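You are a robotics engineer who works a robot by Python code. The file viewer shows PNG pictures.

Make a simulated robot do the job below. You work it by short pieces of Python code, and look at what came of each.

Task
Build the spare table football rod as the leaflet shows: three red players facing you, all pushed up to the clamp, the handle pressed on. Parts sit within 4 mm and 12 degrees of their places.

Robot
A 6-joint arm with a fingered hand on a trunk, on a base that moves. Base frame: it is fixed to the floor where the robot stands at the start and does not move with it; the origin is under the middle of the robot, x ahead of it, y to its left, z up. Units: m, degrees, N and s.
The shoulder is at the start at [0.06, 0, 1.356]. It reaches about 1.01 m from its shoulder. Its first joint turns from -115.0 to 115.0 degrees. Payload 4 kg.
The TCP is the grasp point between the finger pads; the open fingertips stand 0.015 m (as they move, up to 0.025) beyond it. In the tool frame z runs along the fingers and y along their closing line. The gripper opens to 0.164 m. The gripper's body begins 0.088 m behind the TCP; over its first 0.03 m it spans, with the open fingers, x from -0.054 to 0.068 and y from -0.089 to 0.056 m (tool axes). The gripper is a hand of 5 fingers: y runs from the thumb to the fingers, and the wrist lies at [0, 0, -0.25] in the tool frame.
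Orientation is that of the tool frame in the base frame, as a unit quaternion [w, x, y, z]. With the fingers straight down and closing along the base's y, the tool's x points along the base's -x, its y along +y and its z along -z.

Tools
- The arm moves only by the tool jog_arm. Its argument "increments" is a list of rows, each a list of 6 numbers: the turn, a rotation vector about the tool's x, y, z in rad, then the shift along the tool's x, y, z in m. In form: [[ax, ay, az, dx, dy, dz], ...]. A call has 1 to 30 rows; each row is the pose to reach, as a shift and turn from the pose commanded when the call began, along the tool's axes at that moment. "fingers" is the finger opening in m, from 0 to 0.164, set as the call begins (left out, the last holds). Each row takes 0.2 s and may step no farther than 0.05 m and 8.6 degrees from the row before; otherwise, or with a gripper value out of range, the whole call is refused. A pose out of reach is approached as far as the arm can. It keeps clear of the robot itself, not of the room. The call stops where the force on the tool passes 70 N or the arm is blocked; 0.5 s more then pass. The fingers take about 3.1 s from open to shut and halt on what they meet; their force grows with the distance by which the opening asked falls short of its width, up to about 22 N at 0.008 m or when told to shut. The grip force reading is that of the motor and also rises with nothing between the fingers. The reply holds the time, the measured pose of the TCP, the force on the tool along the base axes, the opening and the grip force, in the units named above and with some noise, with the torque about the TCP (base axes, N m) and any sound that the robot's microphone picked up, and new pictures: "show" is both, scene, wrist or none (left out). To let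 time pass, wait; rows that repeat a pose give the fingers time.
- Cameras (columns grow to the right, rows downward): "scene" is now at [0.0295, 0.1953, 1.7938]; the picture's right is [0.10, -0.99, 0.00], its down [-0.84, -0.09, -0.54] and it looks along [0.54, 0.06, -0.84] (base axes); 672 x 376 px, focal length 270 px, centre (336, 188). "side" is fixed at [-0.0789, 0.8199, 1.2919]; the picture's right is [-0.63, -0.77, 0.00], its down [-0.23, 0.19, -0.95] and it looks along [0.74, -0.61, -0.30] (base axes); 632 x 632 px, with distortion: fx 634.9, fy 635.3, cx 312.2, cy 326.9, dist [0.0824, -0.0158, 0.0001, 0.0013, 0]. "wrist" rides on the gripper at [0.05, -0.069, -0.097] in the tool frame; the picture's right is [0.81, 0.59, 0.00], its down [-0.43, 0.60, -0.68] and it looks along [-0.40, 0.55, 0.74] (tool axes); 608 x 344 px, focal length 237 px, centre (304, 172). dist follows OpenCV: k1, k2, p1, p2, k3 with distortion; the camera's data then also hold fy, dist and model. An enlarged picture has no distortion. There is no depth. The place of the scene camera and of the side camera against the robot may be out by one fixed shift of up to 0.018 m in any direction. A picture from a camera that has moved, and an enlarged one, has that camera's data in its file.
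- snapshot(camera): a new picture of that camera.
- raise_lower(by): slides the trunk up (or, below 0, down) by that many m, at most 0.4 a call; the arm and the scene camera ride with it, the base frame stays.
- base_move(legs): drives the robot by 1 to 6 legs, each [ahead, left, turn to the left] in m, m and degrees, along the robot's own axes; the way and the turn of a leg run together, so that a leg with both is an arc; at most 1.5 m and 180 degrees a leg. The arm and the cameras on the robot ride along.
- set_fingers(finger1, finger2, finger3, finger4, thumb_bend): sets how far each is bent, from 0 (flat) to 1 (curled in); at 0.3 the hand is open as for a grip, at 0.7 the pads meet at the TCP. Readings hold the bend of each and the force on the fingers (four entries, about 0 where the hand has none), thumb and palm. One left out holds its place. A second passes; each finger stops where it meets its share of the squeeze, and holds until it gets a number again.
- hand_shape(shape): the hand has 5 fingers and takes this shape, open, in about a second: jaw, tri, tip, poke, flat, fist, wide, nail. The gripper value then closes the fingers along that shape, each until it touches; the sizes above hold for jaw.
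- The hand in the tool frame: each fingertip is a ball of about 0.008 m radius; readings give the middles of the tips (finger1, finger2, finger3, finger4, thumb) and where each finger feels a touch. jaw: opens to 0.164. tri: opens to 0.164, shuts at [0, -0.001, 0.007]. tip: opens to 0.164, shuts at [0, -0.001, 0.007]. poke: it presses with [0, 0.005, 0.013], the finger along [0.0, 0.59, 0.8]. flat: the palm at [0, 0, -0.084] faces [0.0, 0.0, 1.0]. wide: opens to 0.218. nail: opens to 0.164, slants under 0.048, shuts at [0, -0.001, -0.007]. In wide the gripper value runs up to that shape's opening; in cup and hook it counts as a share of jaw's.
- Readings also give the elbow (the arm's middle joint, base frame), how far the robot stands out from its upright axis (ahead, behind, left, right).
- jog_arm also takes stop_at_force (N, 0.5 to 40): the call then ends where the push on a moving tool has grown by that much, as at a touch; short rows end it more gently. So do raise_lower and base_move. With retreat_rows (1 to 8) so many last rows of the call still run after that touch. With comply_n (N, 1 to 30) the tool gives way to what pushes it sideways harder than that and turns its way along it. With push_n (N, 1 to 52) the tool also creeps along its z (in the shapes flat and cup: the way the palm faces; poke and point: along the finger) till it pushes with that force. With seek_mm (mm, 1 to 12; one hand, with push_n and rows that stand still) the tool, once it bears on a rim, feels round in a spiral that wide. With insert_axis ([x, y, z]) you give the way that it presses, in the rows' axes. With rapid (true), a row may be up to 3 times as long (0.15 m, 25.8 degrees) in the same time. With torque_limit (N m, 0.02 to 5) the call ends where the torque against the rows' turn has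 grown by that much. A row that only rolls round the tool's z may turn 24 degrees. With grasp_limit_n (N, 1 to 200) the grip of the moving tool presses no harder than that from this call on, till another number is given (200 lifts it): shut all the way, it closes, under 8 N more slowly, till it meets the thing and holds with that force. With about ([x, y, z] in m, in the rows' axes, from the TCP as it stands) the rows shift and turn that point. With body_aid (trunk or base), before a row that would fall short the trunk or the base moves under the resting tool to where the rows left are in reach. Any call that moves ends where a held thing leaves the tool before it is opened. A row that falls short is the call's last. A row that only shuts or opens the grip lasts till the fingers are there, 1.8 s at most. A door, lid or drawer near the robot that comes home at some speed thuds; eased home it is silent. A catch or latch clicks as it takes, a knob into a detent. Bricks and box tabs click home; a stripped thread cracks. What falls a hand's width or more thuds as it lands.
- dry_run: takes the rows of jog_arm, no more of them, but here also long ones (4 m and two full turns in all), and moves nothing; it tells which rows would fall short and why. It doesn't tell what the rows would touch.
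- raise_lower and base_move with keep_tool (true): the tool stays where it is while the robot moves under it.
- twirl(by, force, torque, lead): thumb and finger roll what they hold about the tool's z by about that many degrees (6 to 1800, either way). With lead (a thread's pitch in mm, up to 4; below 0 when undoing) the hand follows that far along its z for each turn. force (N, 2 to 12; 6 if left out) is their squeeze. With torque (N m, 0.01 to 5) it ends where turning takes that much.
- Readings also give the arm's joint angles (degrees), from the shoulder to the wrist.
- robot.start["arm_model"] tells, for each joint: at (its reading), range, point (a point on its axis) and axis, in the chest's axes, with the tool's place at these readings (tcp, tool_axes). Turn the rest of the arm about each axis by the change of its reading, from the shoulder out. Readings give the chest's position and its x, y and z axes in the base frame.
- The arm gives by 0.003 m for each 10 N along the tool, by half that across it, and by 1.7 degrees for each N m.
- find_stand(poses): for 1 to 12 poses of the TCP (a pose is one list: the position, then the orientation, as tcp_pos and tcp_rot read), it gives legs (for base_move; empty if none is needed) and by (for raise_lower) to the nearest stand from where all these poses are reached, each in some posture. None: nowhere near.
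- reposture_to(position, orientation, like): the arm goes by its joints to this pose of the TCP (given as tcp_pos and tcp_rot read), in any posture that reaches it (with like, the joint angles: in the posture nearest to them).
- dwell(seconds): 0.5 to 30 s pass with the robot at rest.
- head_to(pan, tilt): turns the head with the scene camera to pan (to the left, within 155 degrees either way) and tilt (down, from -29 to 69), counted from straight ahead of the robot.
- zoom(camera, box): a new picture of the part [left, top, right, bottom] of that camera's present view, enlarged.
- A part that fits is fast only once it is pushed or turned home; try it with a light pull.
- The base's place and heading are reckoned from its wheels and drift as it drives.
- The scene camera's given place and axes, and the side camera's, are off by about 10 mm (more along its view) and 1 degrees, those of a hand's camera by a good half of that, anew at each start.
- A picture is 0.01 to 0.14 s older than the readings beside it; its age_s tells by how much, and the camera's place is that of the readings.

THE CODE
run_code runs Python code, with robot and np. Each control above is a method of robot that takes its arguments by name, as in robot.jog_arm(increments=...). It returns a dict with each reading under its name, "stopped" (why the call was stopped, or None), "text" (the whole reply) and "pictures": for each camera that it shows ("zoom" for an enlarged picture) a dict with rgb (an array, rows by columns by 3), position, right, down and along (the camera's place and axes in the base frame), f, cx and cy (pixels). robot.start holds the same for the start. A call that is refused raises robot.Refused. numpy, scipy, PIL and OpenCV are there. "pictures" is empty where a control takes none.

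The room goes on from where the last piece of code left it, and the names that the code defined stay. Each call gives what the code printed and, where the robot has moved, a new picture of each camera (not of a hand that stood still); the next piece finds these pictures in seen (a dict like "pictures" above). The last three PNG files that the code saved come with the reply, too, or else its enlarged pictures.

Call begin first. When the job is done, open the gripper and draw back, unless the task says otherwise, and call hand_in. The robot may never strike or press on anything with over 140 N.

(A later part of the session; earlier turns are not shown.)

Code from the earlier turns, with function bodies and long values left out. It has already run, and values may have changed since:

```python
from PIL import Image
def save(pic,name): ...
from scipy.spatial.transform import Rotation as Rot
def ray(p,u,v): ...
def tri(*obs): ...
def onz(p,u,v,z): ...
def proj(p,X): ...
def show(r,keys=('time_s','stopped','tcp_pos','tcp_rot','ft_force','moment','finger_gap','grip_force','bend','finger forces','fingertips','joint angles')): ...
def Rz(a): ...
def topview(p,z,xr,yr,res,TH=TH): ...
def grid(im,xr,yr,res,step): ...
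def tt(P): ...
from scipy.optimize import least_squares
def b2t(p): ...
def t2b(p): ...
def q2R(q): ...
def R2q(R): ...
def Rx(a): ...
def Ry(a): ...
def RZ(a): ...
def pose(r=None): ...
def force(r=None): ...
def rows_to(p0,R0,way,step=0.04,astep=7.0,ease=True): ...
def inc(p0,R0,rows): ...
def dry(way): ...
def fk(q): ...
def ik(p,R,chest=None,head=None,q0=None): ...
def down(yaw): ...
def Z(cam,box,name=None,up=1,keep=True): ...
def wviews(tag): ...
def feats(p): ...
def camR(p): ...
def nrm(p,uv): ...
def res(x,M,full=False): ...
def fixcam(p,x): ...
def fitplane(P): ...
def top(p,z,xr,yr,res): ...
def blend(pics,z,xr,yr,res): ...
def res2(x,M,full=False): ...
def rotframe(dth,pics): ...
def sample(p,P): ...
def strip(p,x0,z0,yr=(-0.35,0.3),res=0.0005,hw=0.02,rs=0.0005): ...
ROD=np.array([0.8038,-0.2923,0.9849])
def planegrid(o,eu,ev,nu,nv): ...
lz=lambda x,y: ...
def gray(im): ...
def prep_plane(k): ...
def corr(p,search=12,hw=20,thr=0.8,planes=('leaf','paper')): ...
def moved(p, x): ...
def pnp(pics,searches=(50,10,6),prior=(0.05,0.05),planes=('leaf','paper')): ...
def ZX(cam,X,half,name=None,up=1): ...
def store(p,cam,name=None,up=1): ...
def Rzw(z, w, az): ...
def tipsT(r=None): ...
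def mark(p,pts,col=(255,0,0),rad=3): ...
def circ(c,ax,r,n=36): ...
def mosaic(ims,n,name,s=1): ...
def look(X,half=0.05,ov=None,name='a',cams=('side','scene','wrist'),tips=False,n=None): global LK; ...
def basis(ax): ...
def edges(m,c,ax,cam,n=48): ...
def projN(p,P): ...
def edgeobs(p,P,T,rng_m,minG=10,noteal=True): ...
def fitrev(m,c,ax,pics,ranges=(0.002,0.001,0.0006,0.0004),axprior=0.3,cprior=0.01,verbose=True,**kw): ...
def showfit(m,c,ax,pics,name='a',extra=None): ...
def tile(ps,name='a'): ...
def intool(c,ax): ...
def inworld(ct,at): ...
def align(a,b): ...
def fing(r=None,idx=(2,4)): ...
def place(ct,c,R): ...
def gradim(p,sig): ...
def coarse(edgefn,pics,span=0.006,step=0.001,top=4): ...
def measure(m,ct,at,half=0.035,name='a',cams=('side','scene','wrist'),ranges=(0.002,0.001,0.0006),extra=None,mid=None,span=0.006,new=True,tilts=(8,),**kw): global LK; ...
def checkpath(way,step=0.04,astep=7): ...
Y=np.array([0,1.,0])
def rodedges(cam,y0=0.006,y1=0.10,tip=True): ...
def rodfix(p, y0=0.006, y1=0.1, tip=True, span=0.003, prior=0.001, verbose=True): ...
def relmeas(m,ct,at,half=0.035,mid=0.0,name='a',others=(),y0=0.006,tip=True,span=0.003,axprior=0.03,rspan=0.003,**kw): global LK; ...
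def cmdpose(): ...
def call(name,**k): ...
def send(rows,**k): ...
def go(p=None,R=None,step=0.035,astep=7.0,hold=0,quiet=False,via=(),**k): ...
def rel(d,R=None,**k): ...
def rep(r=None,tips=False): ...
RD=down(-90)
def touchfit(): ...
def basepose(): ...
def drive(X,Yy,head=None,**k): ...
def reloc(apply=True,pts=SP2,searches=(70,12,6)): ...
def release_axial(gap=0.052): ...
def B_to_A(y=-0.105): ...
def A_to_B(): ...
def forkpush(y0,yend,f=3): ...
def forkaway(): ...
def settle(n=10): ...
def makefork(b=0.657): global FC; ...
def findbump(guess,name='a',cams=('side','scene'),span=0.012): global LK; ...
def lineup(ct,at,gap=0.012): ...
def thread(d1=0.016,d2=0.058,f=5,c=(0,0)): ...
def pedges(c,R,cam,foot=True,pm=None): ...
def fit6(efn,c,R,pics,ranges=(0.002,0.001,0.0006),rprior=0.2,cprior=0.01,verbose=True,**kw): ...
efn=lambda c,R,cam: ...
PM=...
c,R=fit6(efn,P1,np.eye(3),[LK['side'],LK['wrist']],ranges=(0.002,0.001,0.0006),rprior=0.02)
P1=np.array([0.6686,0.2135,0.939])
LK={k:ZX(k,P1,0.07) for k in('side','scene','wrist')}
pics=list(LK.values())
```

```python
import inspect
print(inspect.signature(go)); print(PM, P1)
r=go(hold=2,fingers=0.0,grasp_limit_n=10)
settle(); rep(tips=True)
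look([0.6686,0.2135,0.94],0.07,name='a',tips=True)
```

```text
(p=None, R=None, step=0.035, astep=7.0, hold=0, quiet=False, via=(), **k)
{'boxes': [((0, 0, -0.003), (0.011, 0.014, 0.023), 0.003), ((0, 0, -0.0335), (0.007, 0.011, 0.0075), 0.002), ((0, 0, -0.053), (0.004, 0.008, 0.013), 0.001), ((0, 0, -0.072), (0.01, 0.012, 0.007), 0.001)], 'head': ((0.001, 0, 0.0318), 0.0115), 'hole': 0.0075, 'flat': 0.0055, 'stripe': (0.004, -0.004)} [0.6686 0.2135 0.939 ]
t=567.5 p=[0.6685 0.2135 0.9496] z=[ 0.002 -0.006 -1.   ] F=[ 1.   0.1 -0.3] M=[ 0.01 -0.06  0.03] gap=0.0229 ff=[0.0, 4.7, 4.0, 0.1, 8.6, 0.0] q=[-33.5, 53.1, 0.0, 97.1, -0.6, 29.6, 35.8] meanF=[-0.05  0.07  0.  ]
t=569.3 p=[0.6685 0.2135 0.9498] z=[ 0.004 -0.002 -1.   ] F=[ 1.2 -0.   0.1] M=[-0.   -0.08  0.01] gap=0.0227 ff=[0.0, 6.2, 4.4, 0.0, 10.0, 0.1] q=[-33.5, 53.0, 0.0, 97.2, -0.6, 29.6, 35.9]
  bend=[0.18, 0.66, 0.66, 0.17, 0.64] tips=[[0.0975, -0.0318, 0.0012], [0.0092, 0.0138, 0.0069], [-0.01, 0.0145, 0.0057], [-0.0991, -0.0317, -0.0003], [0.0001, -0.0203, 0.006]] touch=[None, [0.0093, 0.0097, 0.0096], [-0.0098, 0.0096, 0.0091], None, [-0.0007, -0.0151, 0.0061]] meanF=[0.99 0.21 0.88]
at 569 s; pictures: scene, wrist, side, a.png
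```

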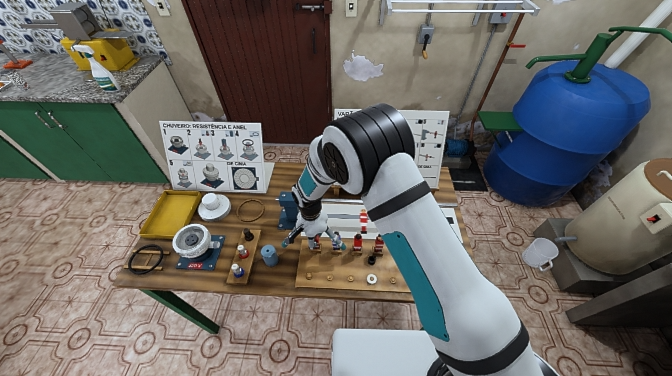

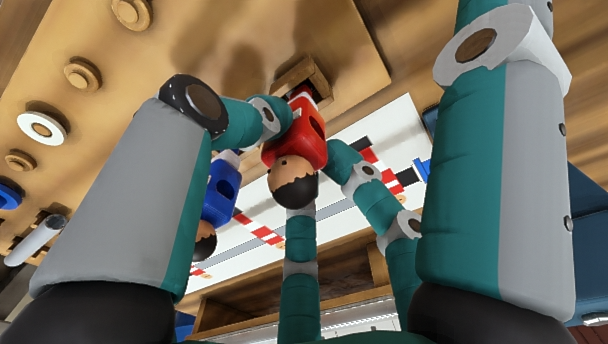

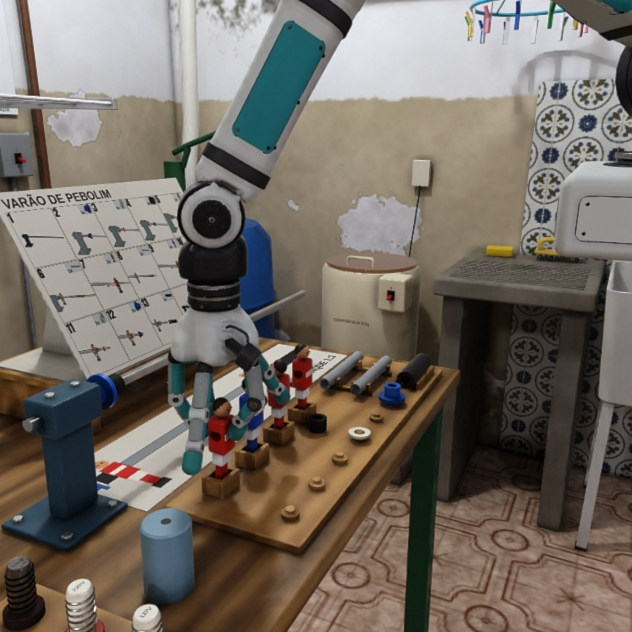

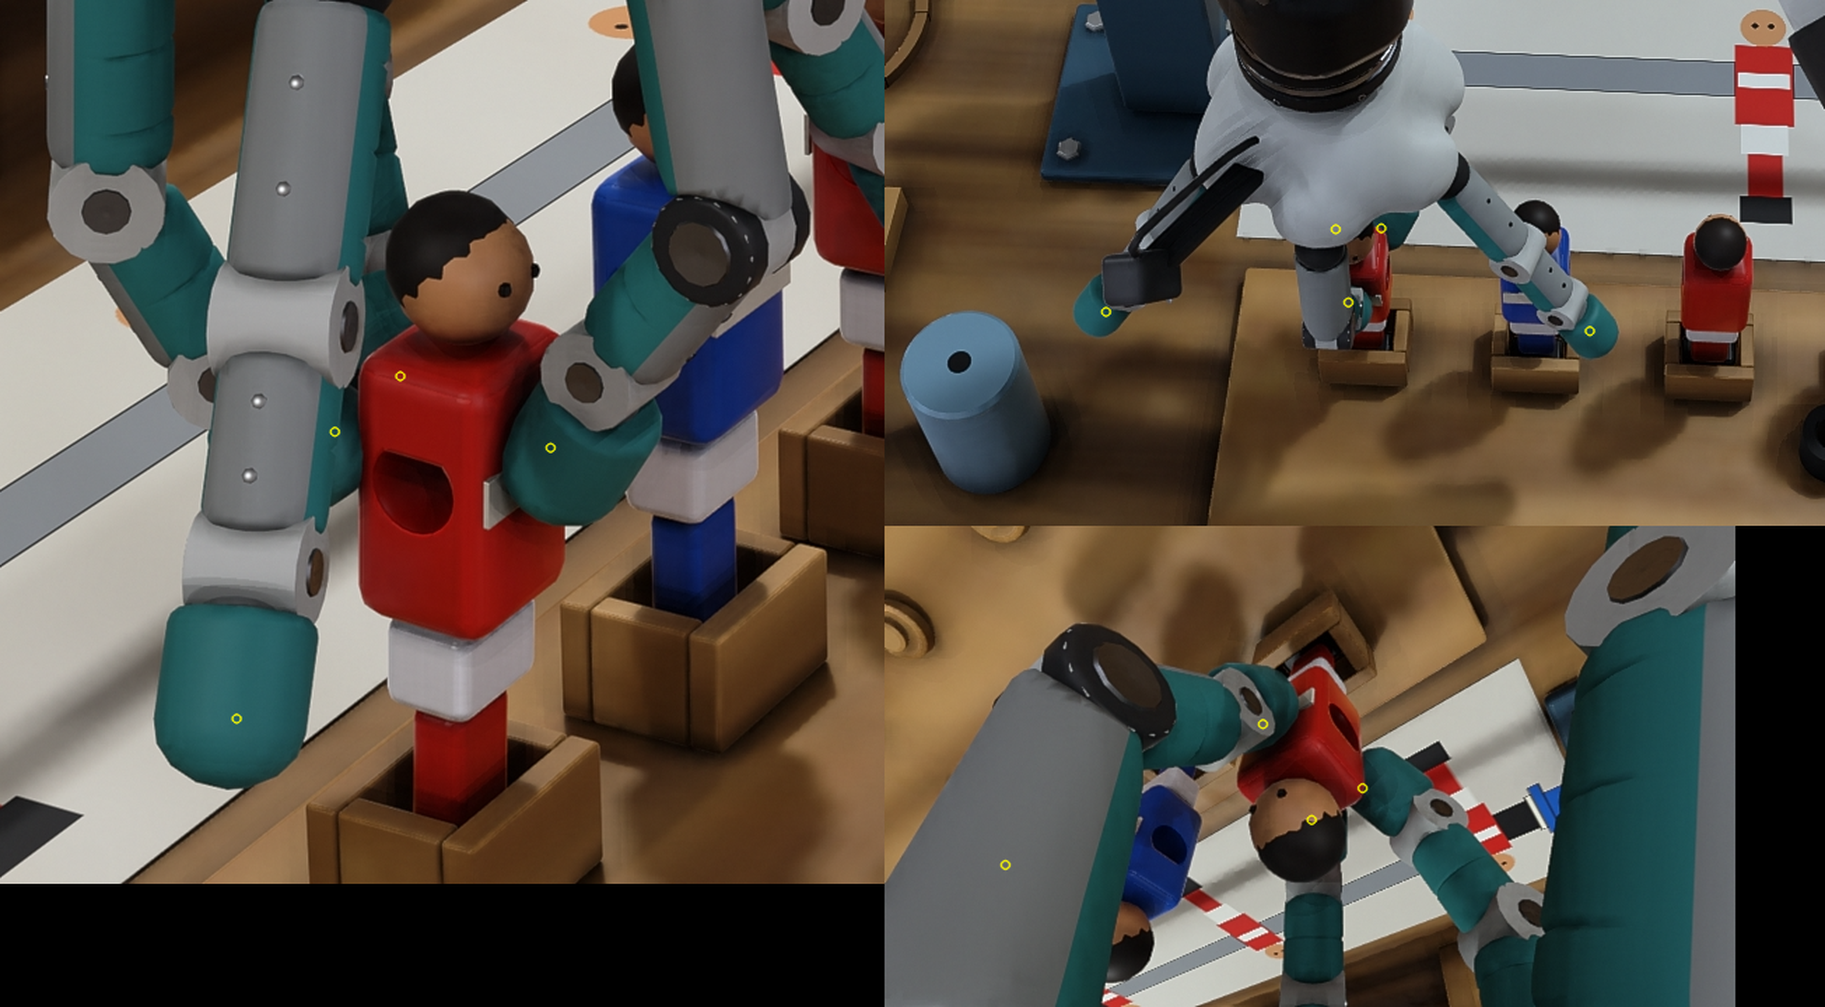

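```python
r=rel([0,0,0.03],step=0.004,stop_at_force=5)
rep(tips=True)
p,R=pose()
cg=P1+[0,0,0.03]
look(cg,0.07,name='a')
c,Rp=fit6(efn,cg+[-0.002,0,0],np.eye(3),[LK['side'],LK['wrist']],ranges=(0.004,0.002,0.001,0.0006))
ov=lambda k:pedges(c,Rp,LK[k]['position'])[0]
mosaic([mark(LK[k],ov(k),rad=1)['rgb'] for k in('side','wrist')],2,'a',1.4)
```

```text
t=571.4 p=[0.6675 0.2121 0.9792] z=[ 0.002 -0.006 -1.   ] F=[-0.6  0.6 -0.2] M=[0.02 0.05 0.03] gap=0.0229 ff=[0.0, 5.0, 4.5, 0.0, 10.2, 0.0] q=[-33.5, 49.1, 0.0, 98.8, -0.5, 31.9, 35.7]
t=571.4 p=[0.6675 0.2121 0.9792] z=[ 0.002 -0.006 -1.   ] F=[-0.6  0.6 -0.2] M=[0.02 0.05 0.03] gap=0.0229 ff=[0.0, 5.0, 4.5, 0.0, 10.2, 0.0] q=[-33.5, 49.1, 0.0, 98.8, -0.5, 31.9, 35.7]
  bend=[0.18, 0.66, 0.66, 0.17, 0.64] tips=[[0.0975, -0.0318, 0.0012], [0.0101, 0.0125, 0.0061], [-0.0094, 0.0134, 0.0058], [-0.0991, -0.0317, -0.0003], [0.0002, -0.0207, 0.0066]] touch=[None, [0.01, 0.0092, 0.0063], [-0.0094, 0.008, 0.007], None, [0.0, -0.0158, 0.0075]]
fit [0.6642 0.2127 0.9675] rot [ 0.5 -0.   0.9] n [202, 226] med 0.215
at 571 s; pictures: scene, wrist, side, a.png
```

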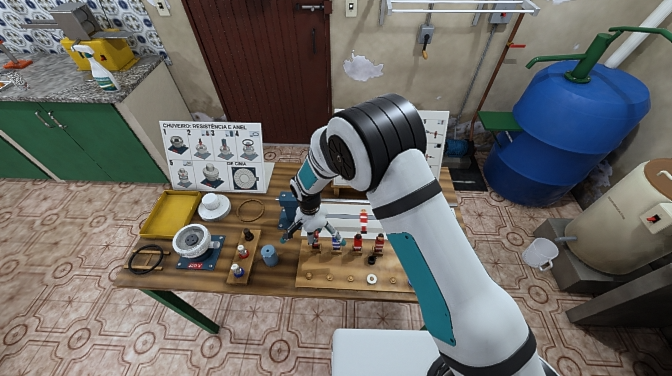

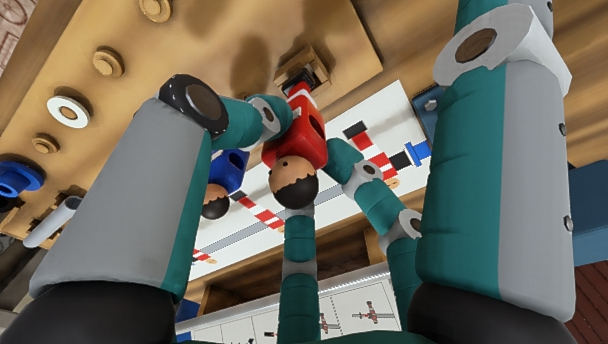

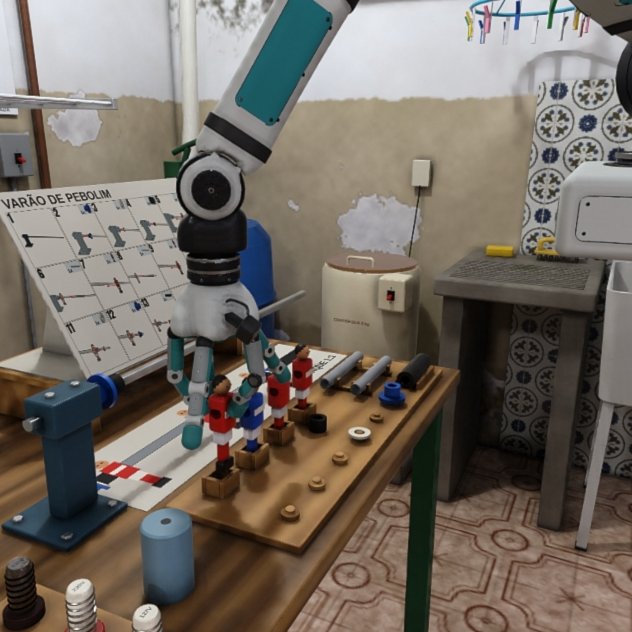

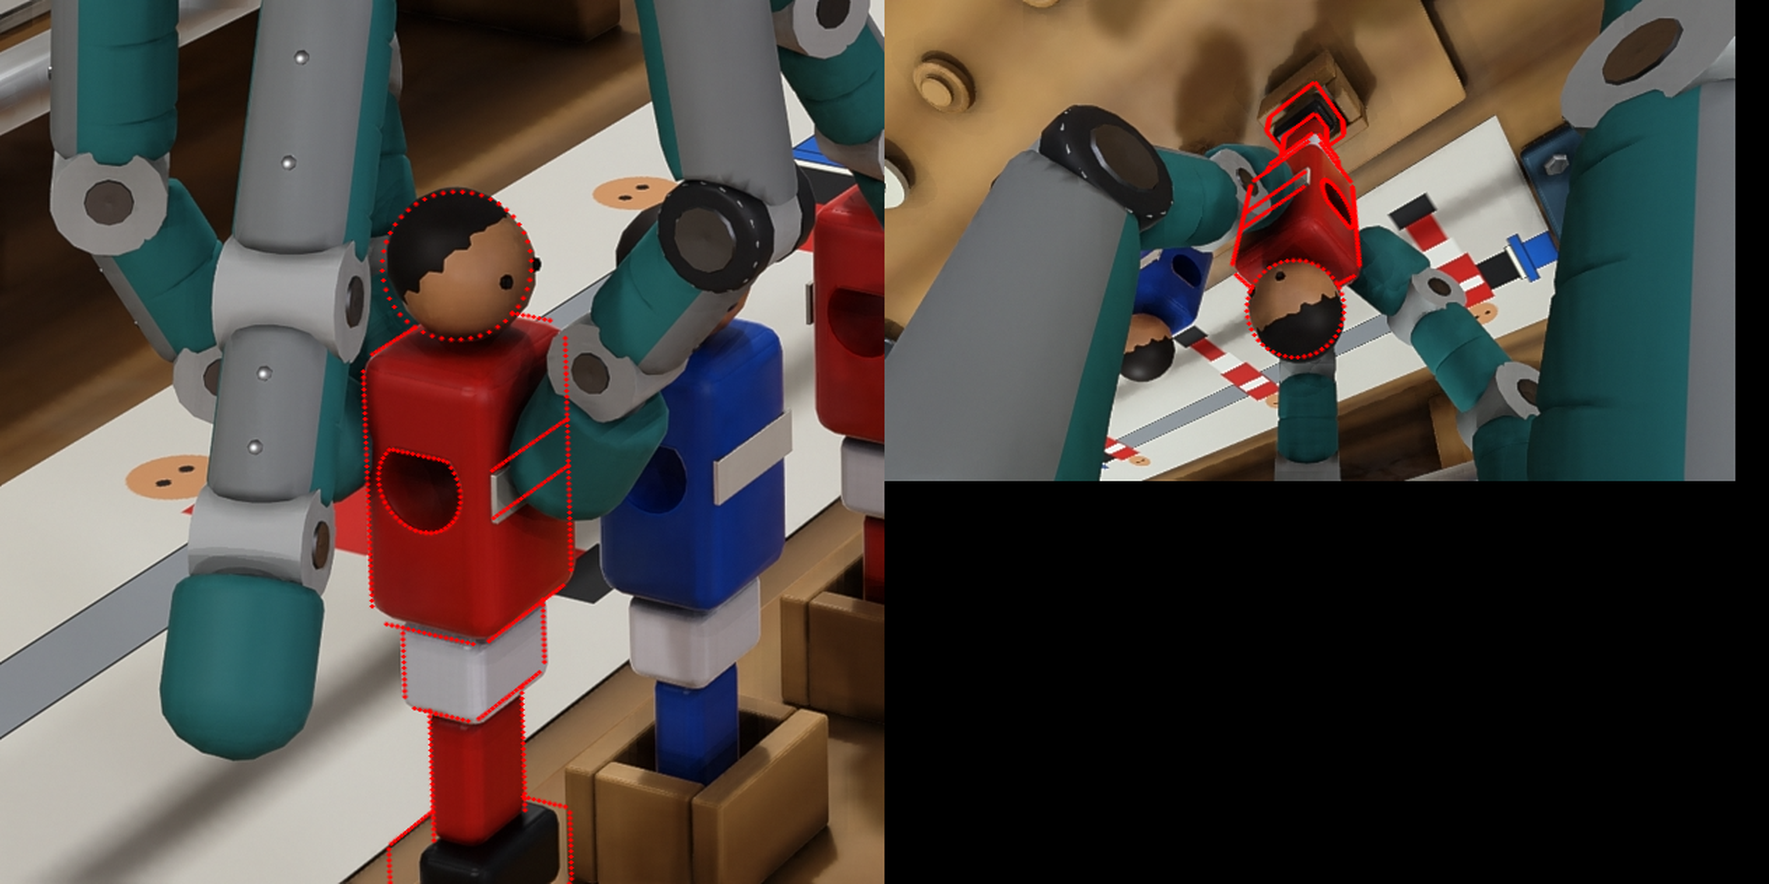

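```python
pc,Rc=cmdpose(); ctP=Rc.T@(c-pc); RtP=Rc.T@Rp; print(ctP)
rel([0,0,0.125],step=0.025)
tgt=place(ctP,[ROD[0],ROD[1]-0.03,ROD[2]],RD); print(tgt,ROD)
go([0.74,-0.1,1.105],RD,step=0.03)
go([tgt[0],tgt[1],1.105],RD,step=0.03)
go([tgt[0],tgt[1],1.03],RD,step=0.02)
r=go(tgt,RD,step=0.005,stop_at_force=4)
rep(tips=True)
cg=np.array([ROD[0],ROD[1]-0.03,ROD[2]])
look(cg+[0,0.01,-0.01],0.06,name='a')
```

```text
[-0.0005 -0.0036  0.0118]
t=572.9 p=[0.6672 0.2117 1.1038] z=[ 0.002 -0.006 -1.   ] F=[ 0.1  0.  -0.1] M=[-0.    0.01  0.  ] gap=0.0233 ff=[0.0, 5.4, 5.2, 0.1, 10.9, 0.0] q=[-33.5, 34.4, 0.0, 101.9, -0.4, 43.6, 35.5]
[ 0.8074 -0.3218  0.9967] [ 0.8038 -0.2923  0.9849]
t=575.6 p=[ 0.7412 -0.0982  1.1024] z=[-0.003  0.001 -1.   ] F=[ 0.3  0.5 -0.9] M=[-0.04  0.02 -0.03] gap=0.0235 ff=[0.1, 5.0, 5.2, 0.0, 10.5, 0.0] q=[1.9, 31.5, 0.0, 107.1, 0.3, 41.2, -0.3]
t=577.7 p=[ 0.8065 -0.323   1.1025] z=[-0.003  0.005 -1.   ] F=[ 0.4  0.1 -0.3] M=[ 0.   -0.04 -0.02] gap=0.0238 ff=[0.1, 5.1, 5.5, 0.0, 10.5, 0.0] q=[22.8, 45.4, 0.0, 82.3, 0.4, 52.3, -21.3]
t=579.6 p=[ 0.808  -0.3202  1.0287] z=[-0.002  0.003 -1.   ] F=[ 0.3  1.4 -0.3] M=[-0.03  0.01 -0.01] gap=0.0238 ff=[0.0, 5.0, 5.4, 0.0, 10.4, 0.1] q=[22.5, 52.8, 0.0, 81.3, 0.3, 45.8, -21.0]
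t=581.4 p=[ 0.8095 -0.3219  0.9956] z=[-0.002  0.003 -1.   ] F=[-1.  -0.3 -0.6] M=[0.01 0.   0.  ] gap=0.0238 ff=[0.0, 5.0, 5.3, 0.0, 10.4, 0.1] q=[22.6, 56.6, 0.0, 79.6, 0.3, 43.6, -21.1]
t=581.4 p=[ 0.8095 -0.3219  0.9956] z=[-0.002  0.003 -1.   ] F=[-1.  -0.3 -0.6] M=[0.01 0.   0.  ] gap=0.0238 ff=[0.0, 5.0, 5.3, 0.0, 10.4, 0.1] q=[22.6, 56.6, 0.0, 79.6, 0.3, 43.6, -21.1]
  bend=[0.18, 0.66, 0.66, 0.17, 0.63] tips=[[0.0975, -0.0318, 0.0012], [0.0101, 0.0125, 0.0061], [-0.0094, 0.0134, 0.0058], [-0.0991, -0.0317, -0.0003], [0.0008, -0.0195, 0.0062]] touch=[None, [0.0096, 0.0075, 0.0074], [-0.0102, 0.0096, 0.0076], None, [-0.0001, -0.0156, 0.0061]]
at 581 s; pictures: scene, wrist, side, a.png
```

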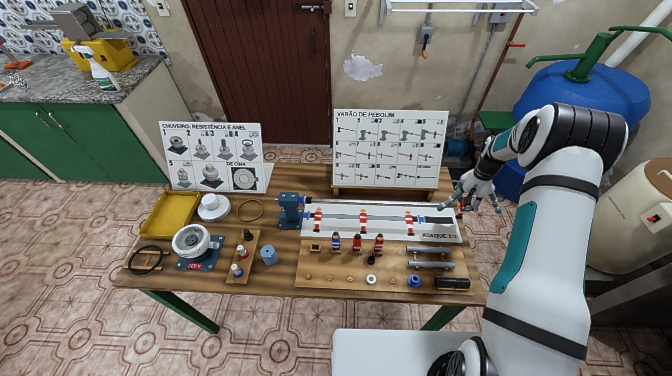

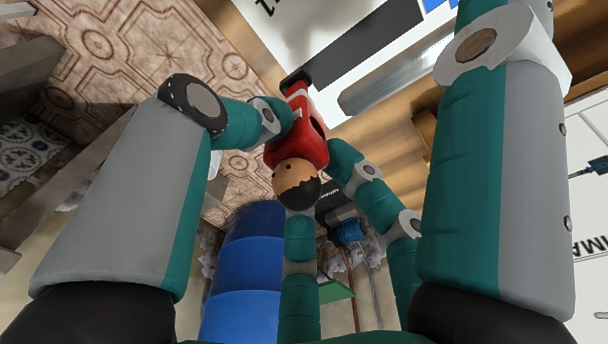

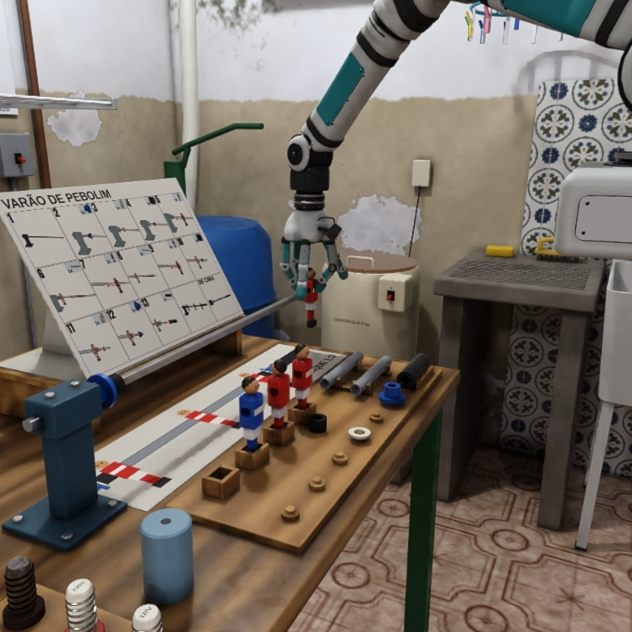

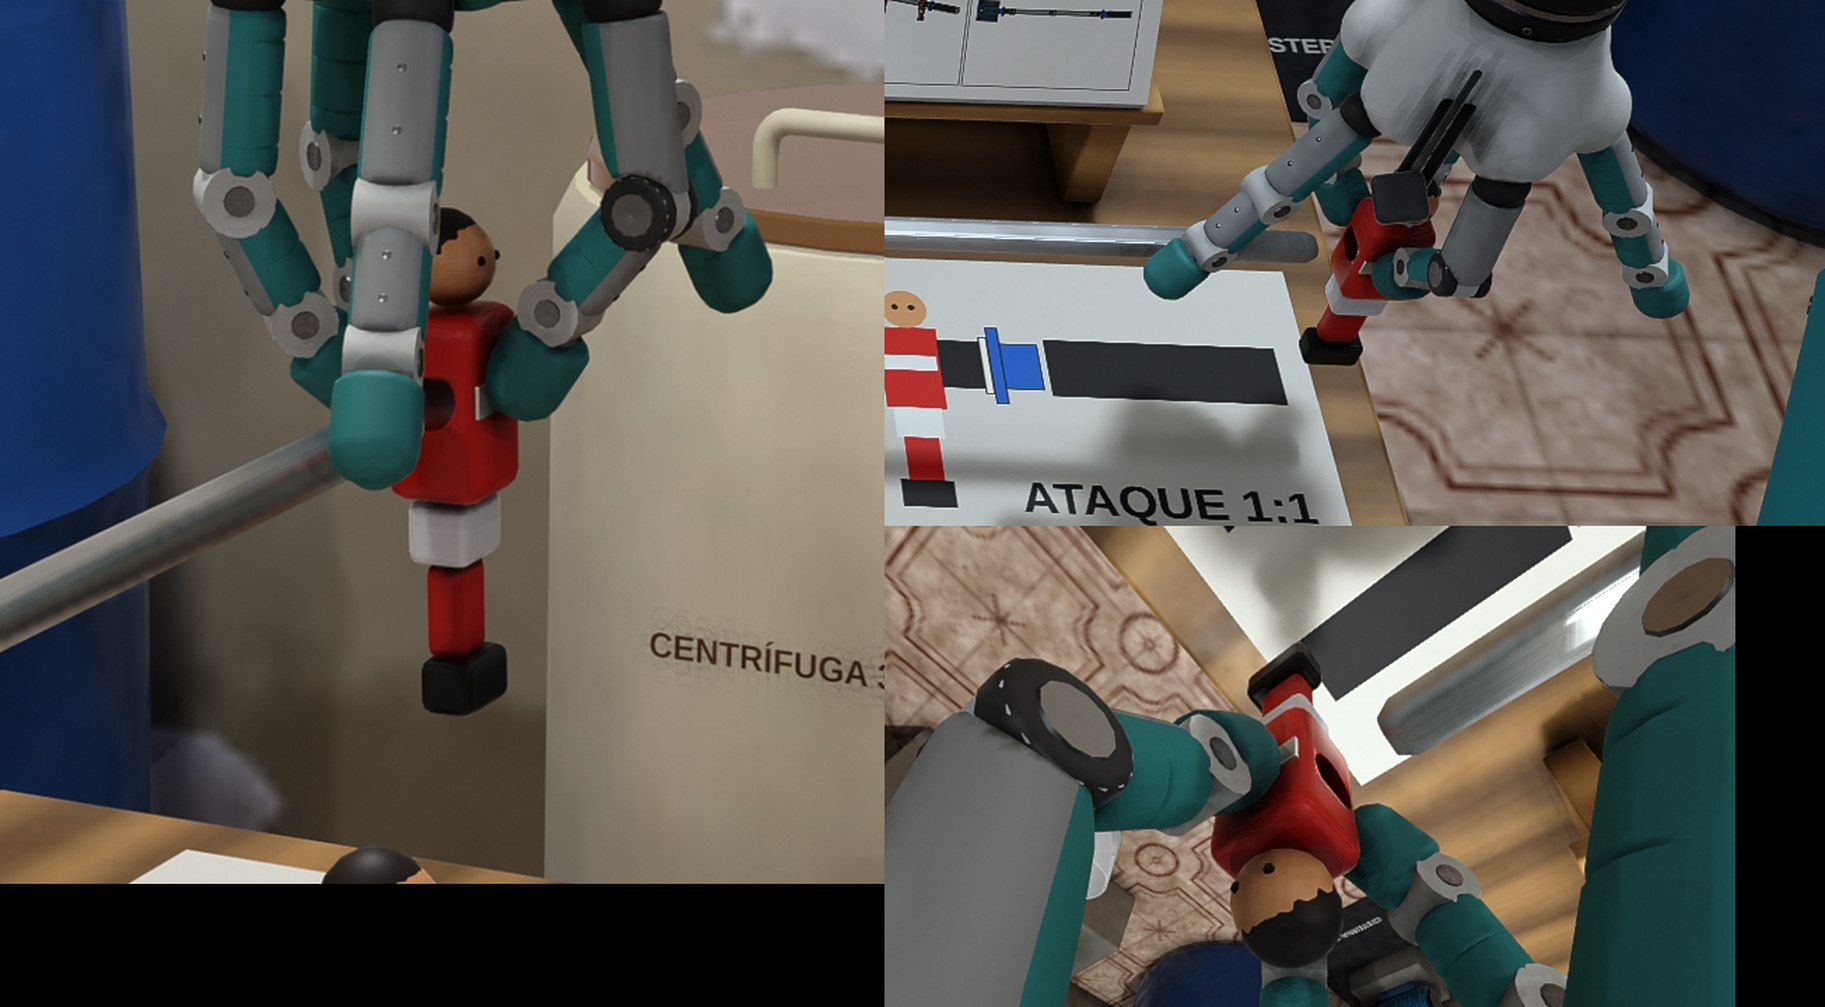

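```python
PM['boxes'][3]=((0,0,-0.072),(0.0065,0.012,0.007),0.002)
def pmeas(cg,Rg=np.eye(3),half=0.06,cams=('side','scene'),name='a',ranges=(0.003,0.002,0.001,0.0006),foot=True):
    look(cg+[0,0.005,-0.012],half,name=name)
    ef=lambda c,R,cam:pedges(c,R,cam,foot=foot)
    c,Rp=fit6(ef,cg,Rg,[LK[k] for k in cams],ranges=ranges)
    ims=[mark(mark(LK[k],pedges(c,Rp,LK[k]['position'])[0],rad=1),rodedges(LK[k]['position'].copy(),0.0,0.1,True)[0],(0,255,0),rad=1)['rgb'] for k in('side','scene','wrist')]
    right=np.vstack([np.pad(q,((0,0),(0,672-q.shape[1]),(0,0))) for q in ims[1:]]);left=np.pad(ims[0],((0,right.shape[0]-632),(0,0),(0,0)))
    im=Image.fromarray(np.hstack([left,right]));im.resize((int(im.width*1.4),int(im.height*1.4)),Image.LANCZOS).save(name+'.png')
    f=c+Rp@[0,0.014*np.sign(Rp[1,1]),0];print('front hole - rod tip mm',((f-ROD)*1000).round(1))
    return c,Rp
c,Rp=pmeas(cg)
```

```text
fit [ 0.8058 -0.3221  0.9846] rot [-0.6  1.4 -2.9] n [240, 349] med 0.412
front hole - rod tip mm [  2.7 -15.8  -0.4]
at 581 s; pictures: a.png
```

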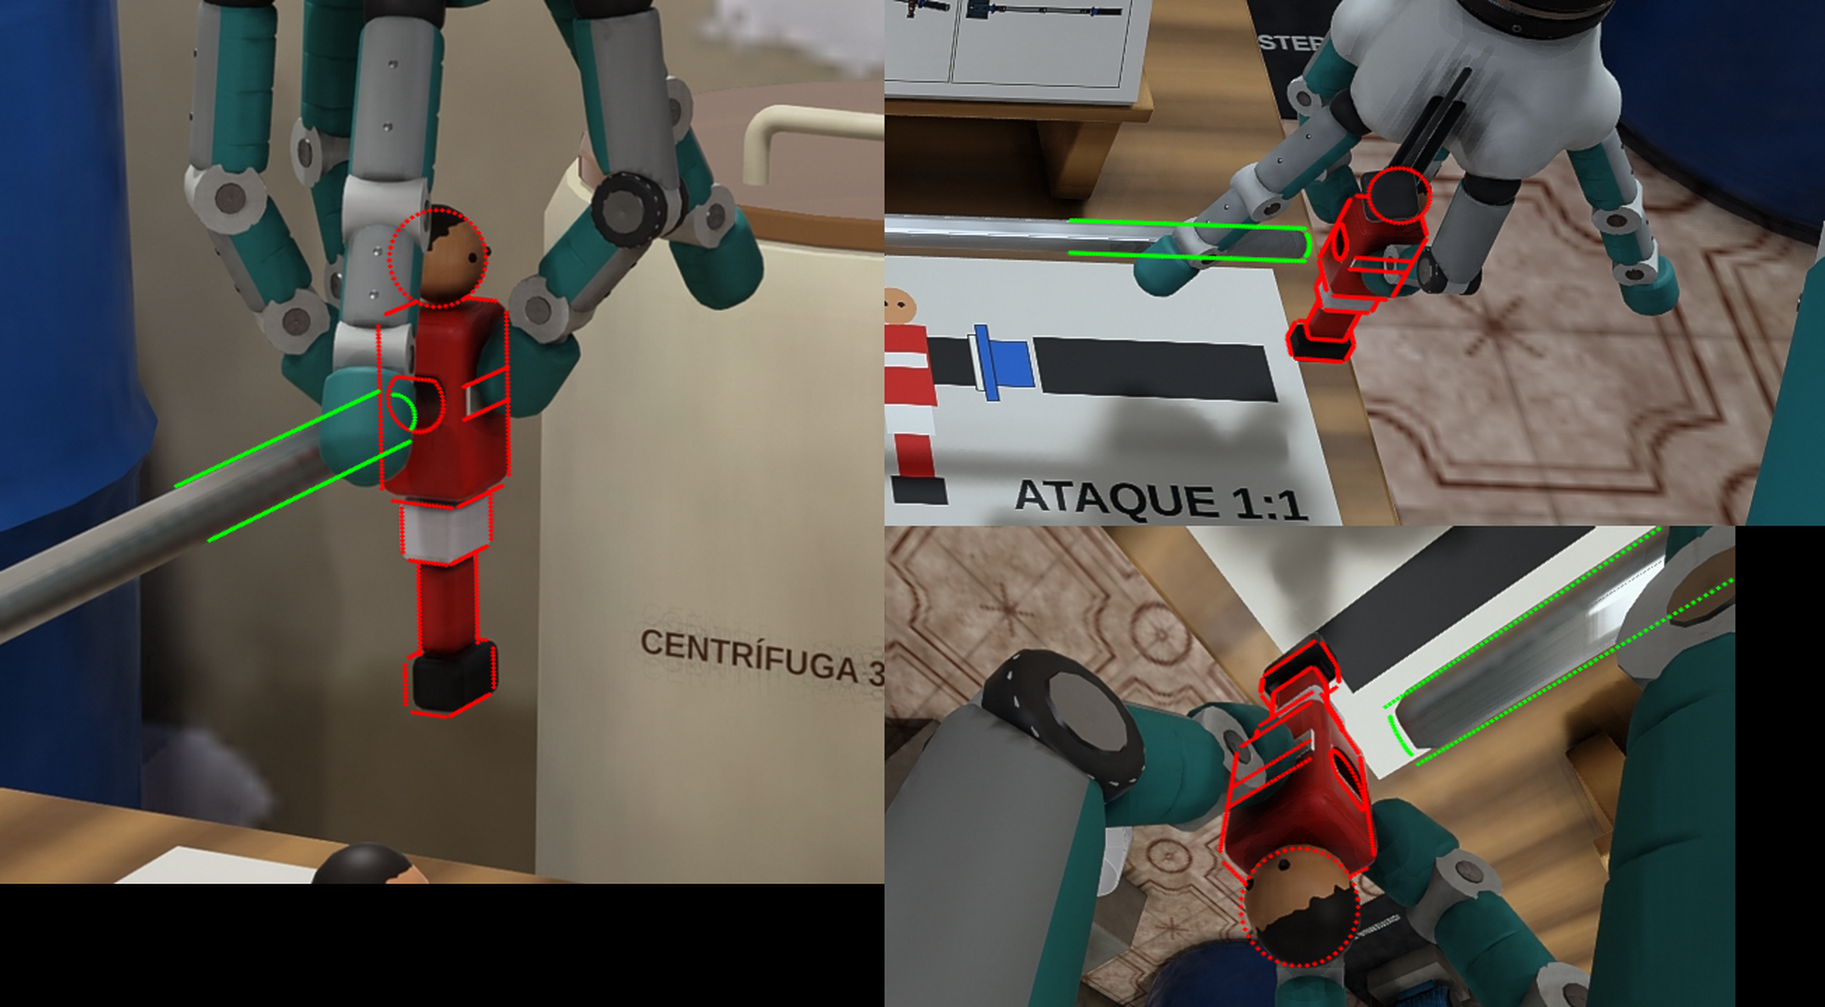

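```python
for i in range(3):
    look(c+[0,0.012,-0.005],0.05,name='a')
    rodfix(LK['wrist'],0.006,0.05,tip=False)
    c2,R2=fit6(efn,c,np.eye(3),[LK['side'],LK['scene'],LK['wrist']],ranges=(0.002,0.001,0.0006),rprior=0.03)
    c3,R3=fit6(efn,c,np.eye(3),[LK['side'],LK['scene']],ranges=(0.002,0.001,0.0006),rprior=0.01)
for i in range(4):
    call('dwell',seconds=0.5);print(pose()[0])
```

```text
rod seen off by mm [-0.13 -0.   -1.09] n 77 med 0.017
fit [ 0.8056 -0.3214  0.9848] rot [0.3 1.7 0.1] n [204, 242, 213] med 0.319
fit [ 0.8057 -0.3218  0.9848] rot [ 0.6  1.8 -1.6] n [217, 244] med 0.334
rod seen off by mm [-0.14 -0.   -1.08] n 77 med 0.017
fit [ 0.8056 -0.3214  0.9848] rot [0.3 1.7 0.2] n [205, 243, 216] med 0.32
fit [ 0.8057 -0.3218  0.9848] rot [ 0.6  1.8 -1.6] n [215, 243] med 0.335
rod seen off by mm [-0.14 -0.   -1.08] n 77 med 0.016
fit [ 0.8056 -0.3214  0.9848] rot [0.3 1.7 0. ] n [205, 246, 212] med 0.324
fit [ 0.8057 -0.3218  0.9848] rot [ 0.6  1.8 -1.6] n [214, 244] med 0.338
[ 0.8093 -0.3219  0.9956]
[ 0.8092 -0.3218  0.9956]
[ 0.8092 -0.3218  0.9956]
[ 0.8092 -0.3218  0.9956]
at 583 s; pictures: scene, wrist, side, a.png
```

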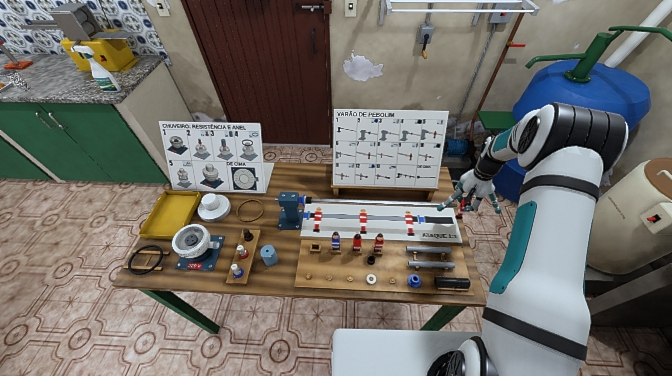

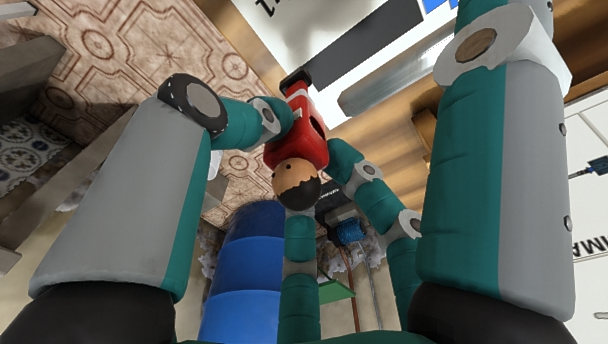

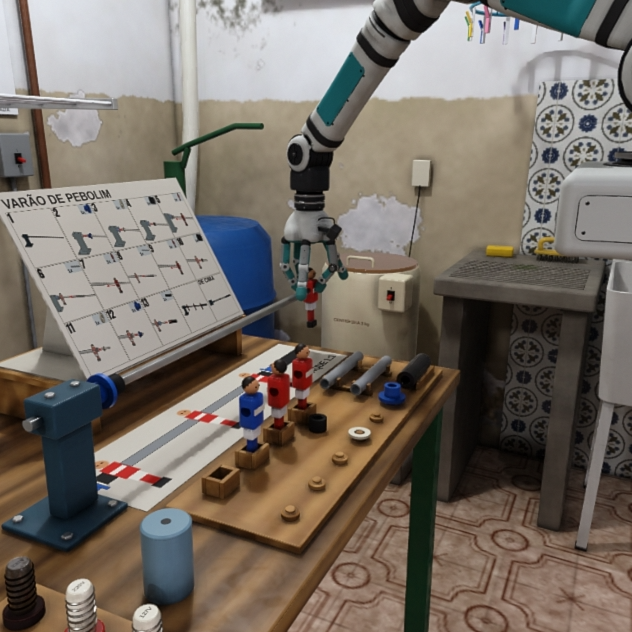

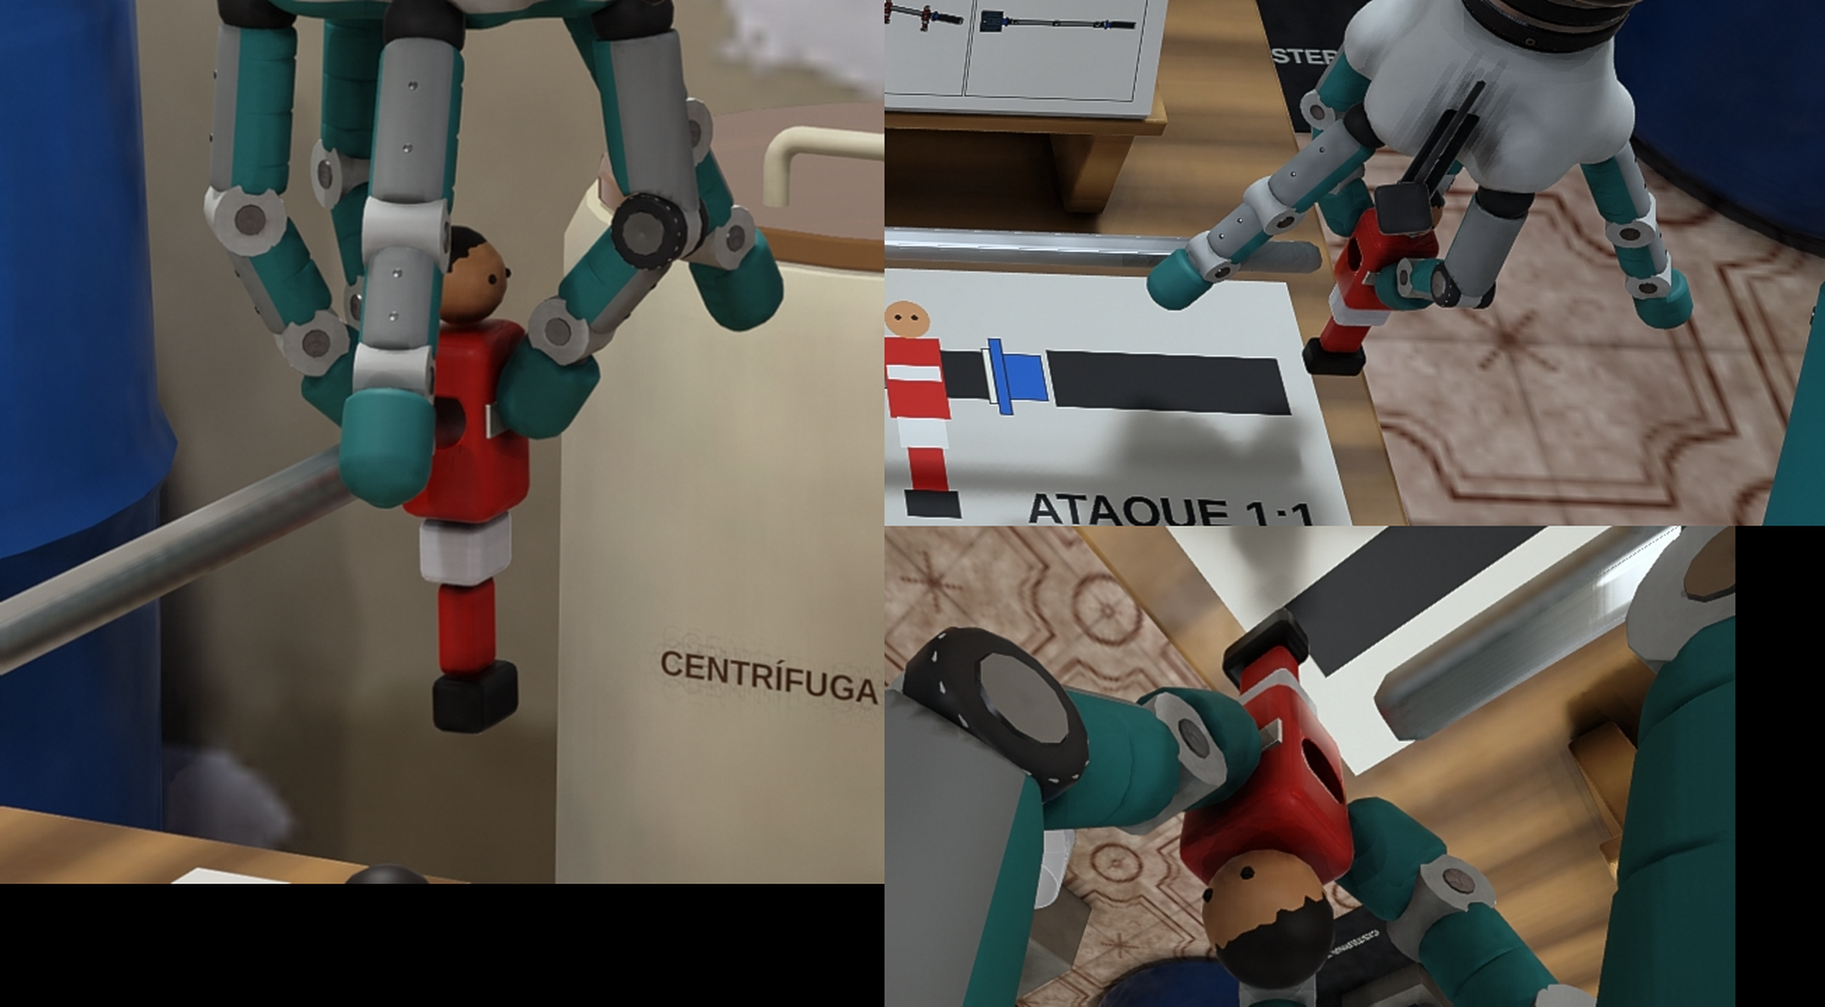

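```python
def pm3(cg,Rg=np.eye(3),name='a'):
    look(cg+[0,0.012,-0.005],0.05,name=name)
    rodfix(LK['wrist'],0.006,0.05,tip=False)
    c,Rp=fit6(efn,cg,Rg,[LK['side'],LK['scene'],LK['wrist']],ranges=(0.003,0.002,0.001,0.0006),rprior=0.03)
    ims=[mark(mark(LK[k],pedges(c,Rp,LK[k]['position'])[0],rad=1),rodedges(LK[k]['position'].copy(),0.0,0.1,True)[0],(0,255,0),rad=1)['rgb'] for k in('side','scene','wrist')]
    right=np.vstack([np.pad(q,((0,0),(0,672-q.shape[1]),(0,0))) for q in ims[1:]]);left=np.pad(ims[0],((0,right.shape[0]-632),(0,0),(0,0)))
    im=Image.fromarray(np.hstack([left,right]));im.resize((int(im.width*1.4),int(im.height*1.4)),Image.LANCZOS).save(name+'.png')
    f=c+Rp@[0,0.014,0];print('front hole - rod tip mm',((f-ROD)*1000).round(1))
    return c,Rp
def pcorr(c,Rp,gap,k=1.0,**kw):
    pc,Rc=cmdpose();Q=Rot.from_rotvec(-k*Rot.from_matrix(Rp).as_rotvec()).as_matrix()
    ct=Rc.T@(c-pc);Rn=Q@Rc;cn=ROD-Y*(gap+0.014)
    go(place(ct,cn,Rn),Rn,step=0.003,stop_at_force=4,**kw);return cn
cn=pcorr(c2,R2,0.005,0.9)
c,Rp=pm3(cn)
```

```text
t=584.6 p=[ 0.8066 -0.3118  0.9962] z=[ 0.029 -0.    -1.   ] F=[-0.1  0.9  0.2] M=[ 0.   -0.02  0.03] gap=0.0238 ff=[0.0, 5.1, 5.5, 0.1, 10.4, 0.0] q=[21.9, 54.8, 0.0, 83.2, 1.0, 40.1, -21.2]
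rod seen off by mm [ 0.46  0.   -1.09] n 87 med 0.035
fit [ 0.8033 -0.3106  0.985 ] rot [-0.4 -0.  -1.4] n [203, 227, 212] med 0.281
front hole - rod tip mm [-0.2 -4.3  0. ]
at 585 s; pictures: scene, wrist, side, a.png
```

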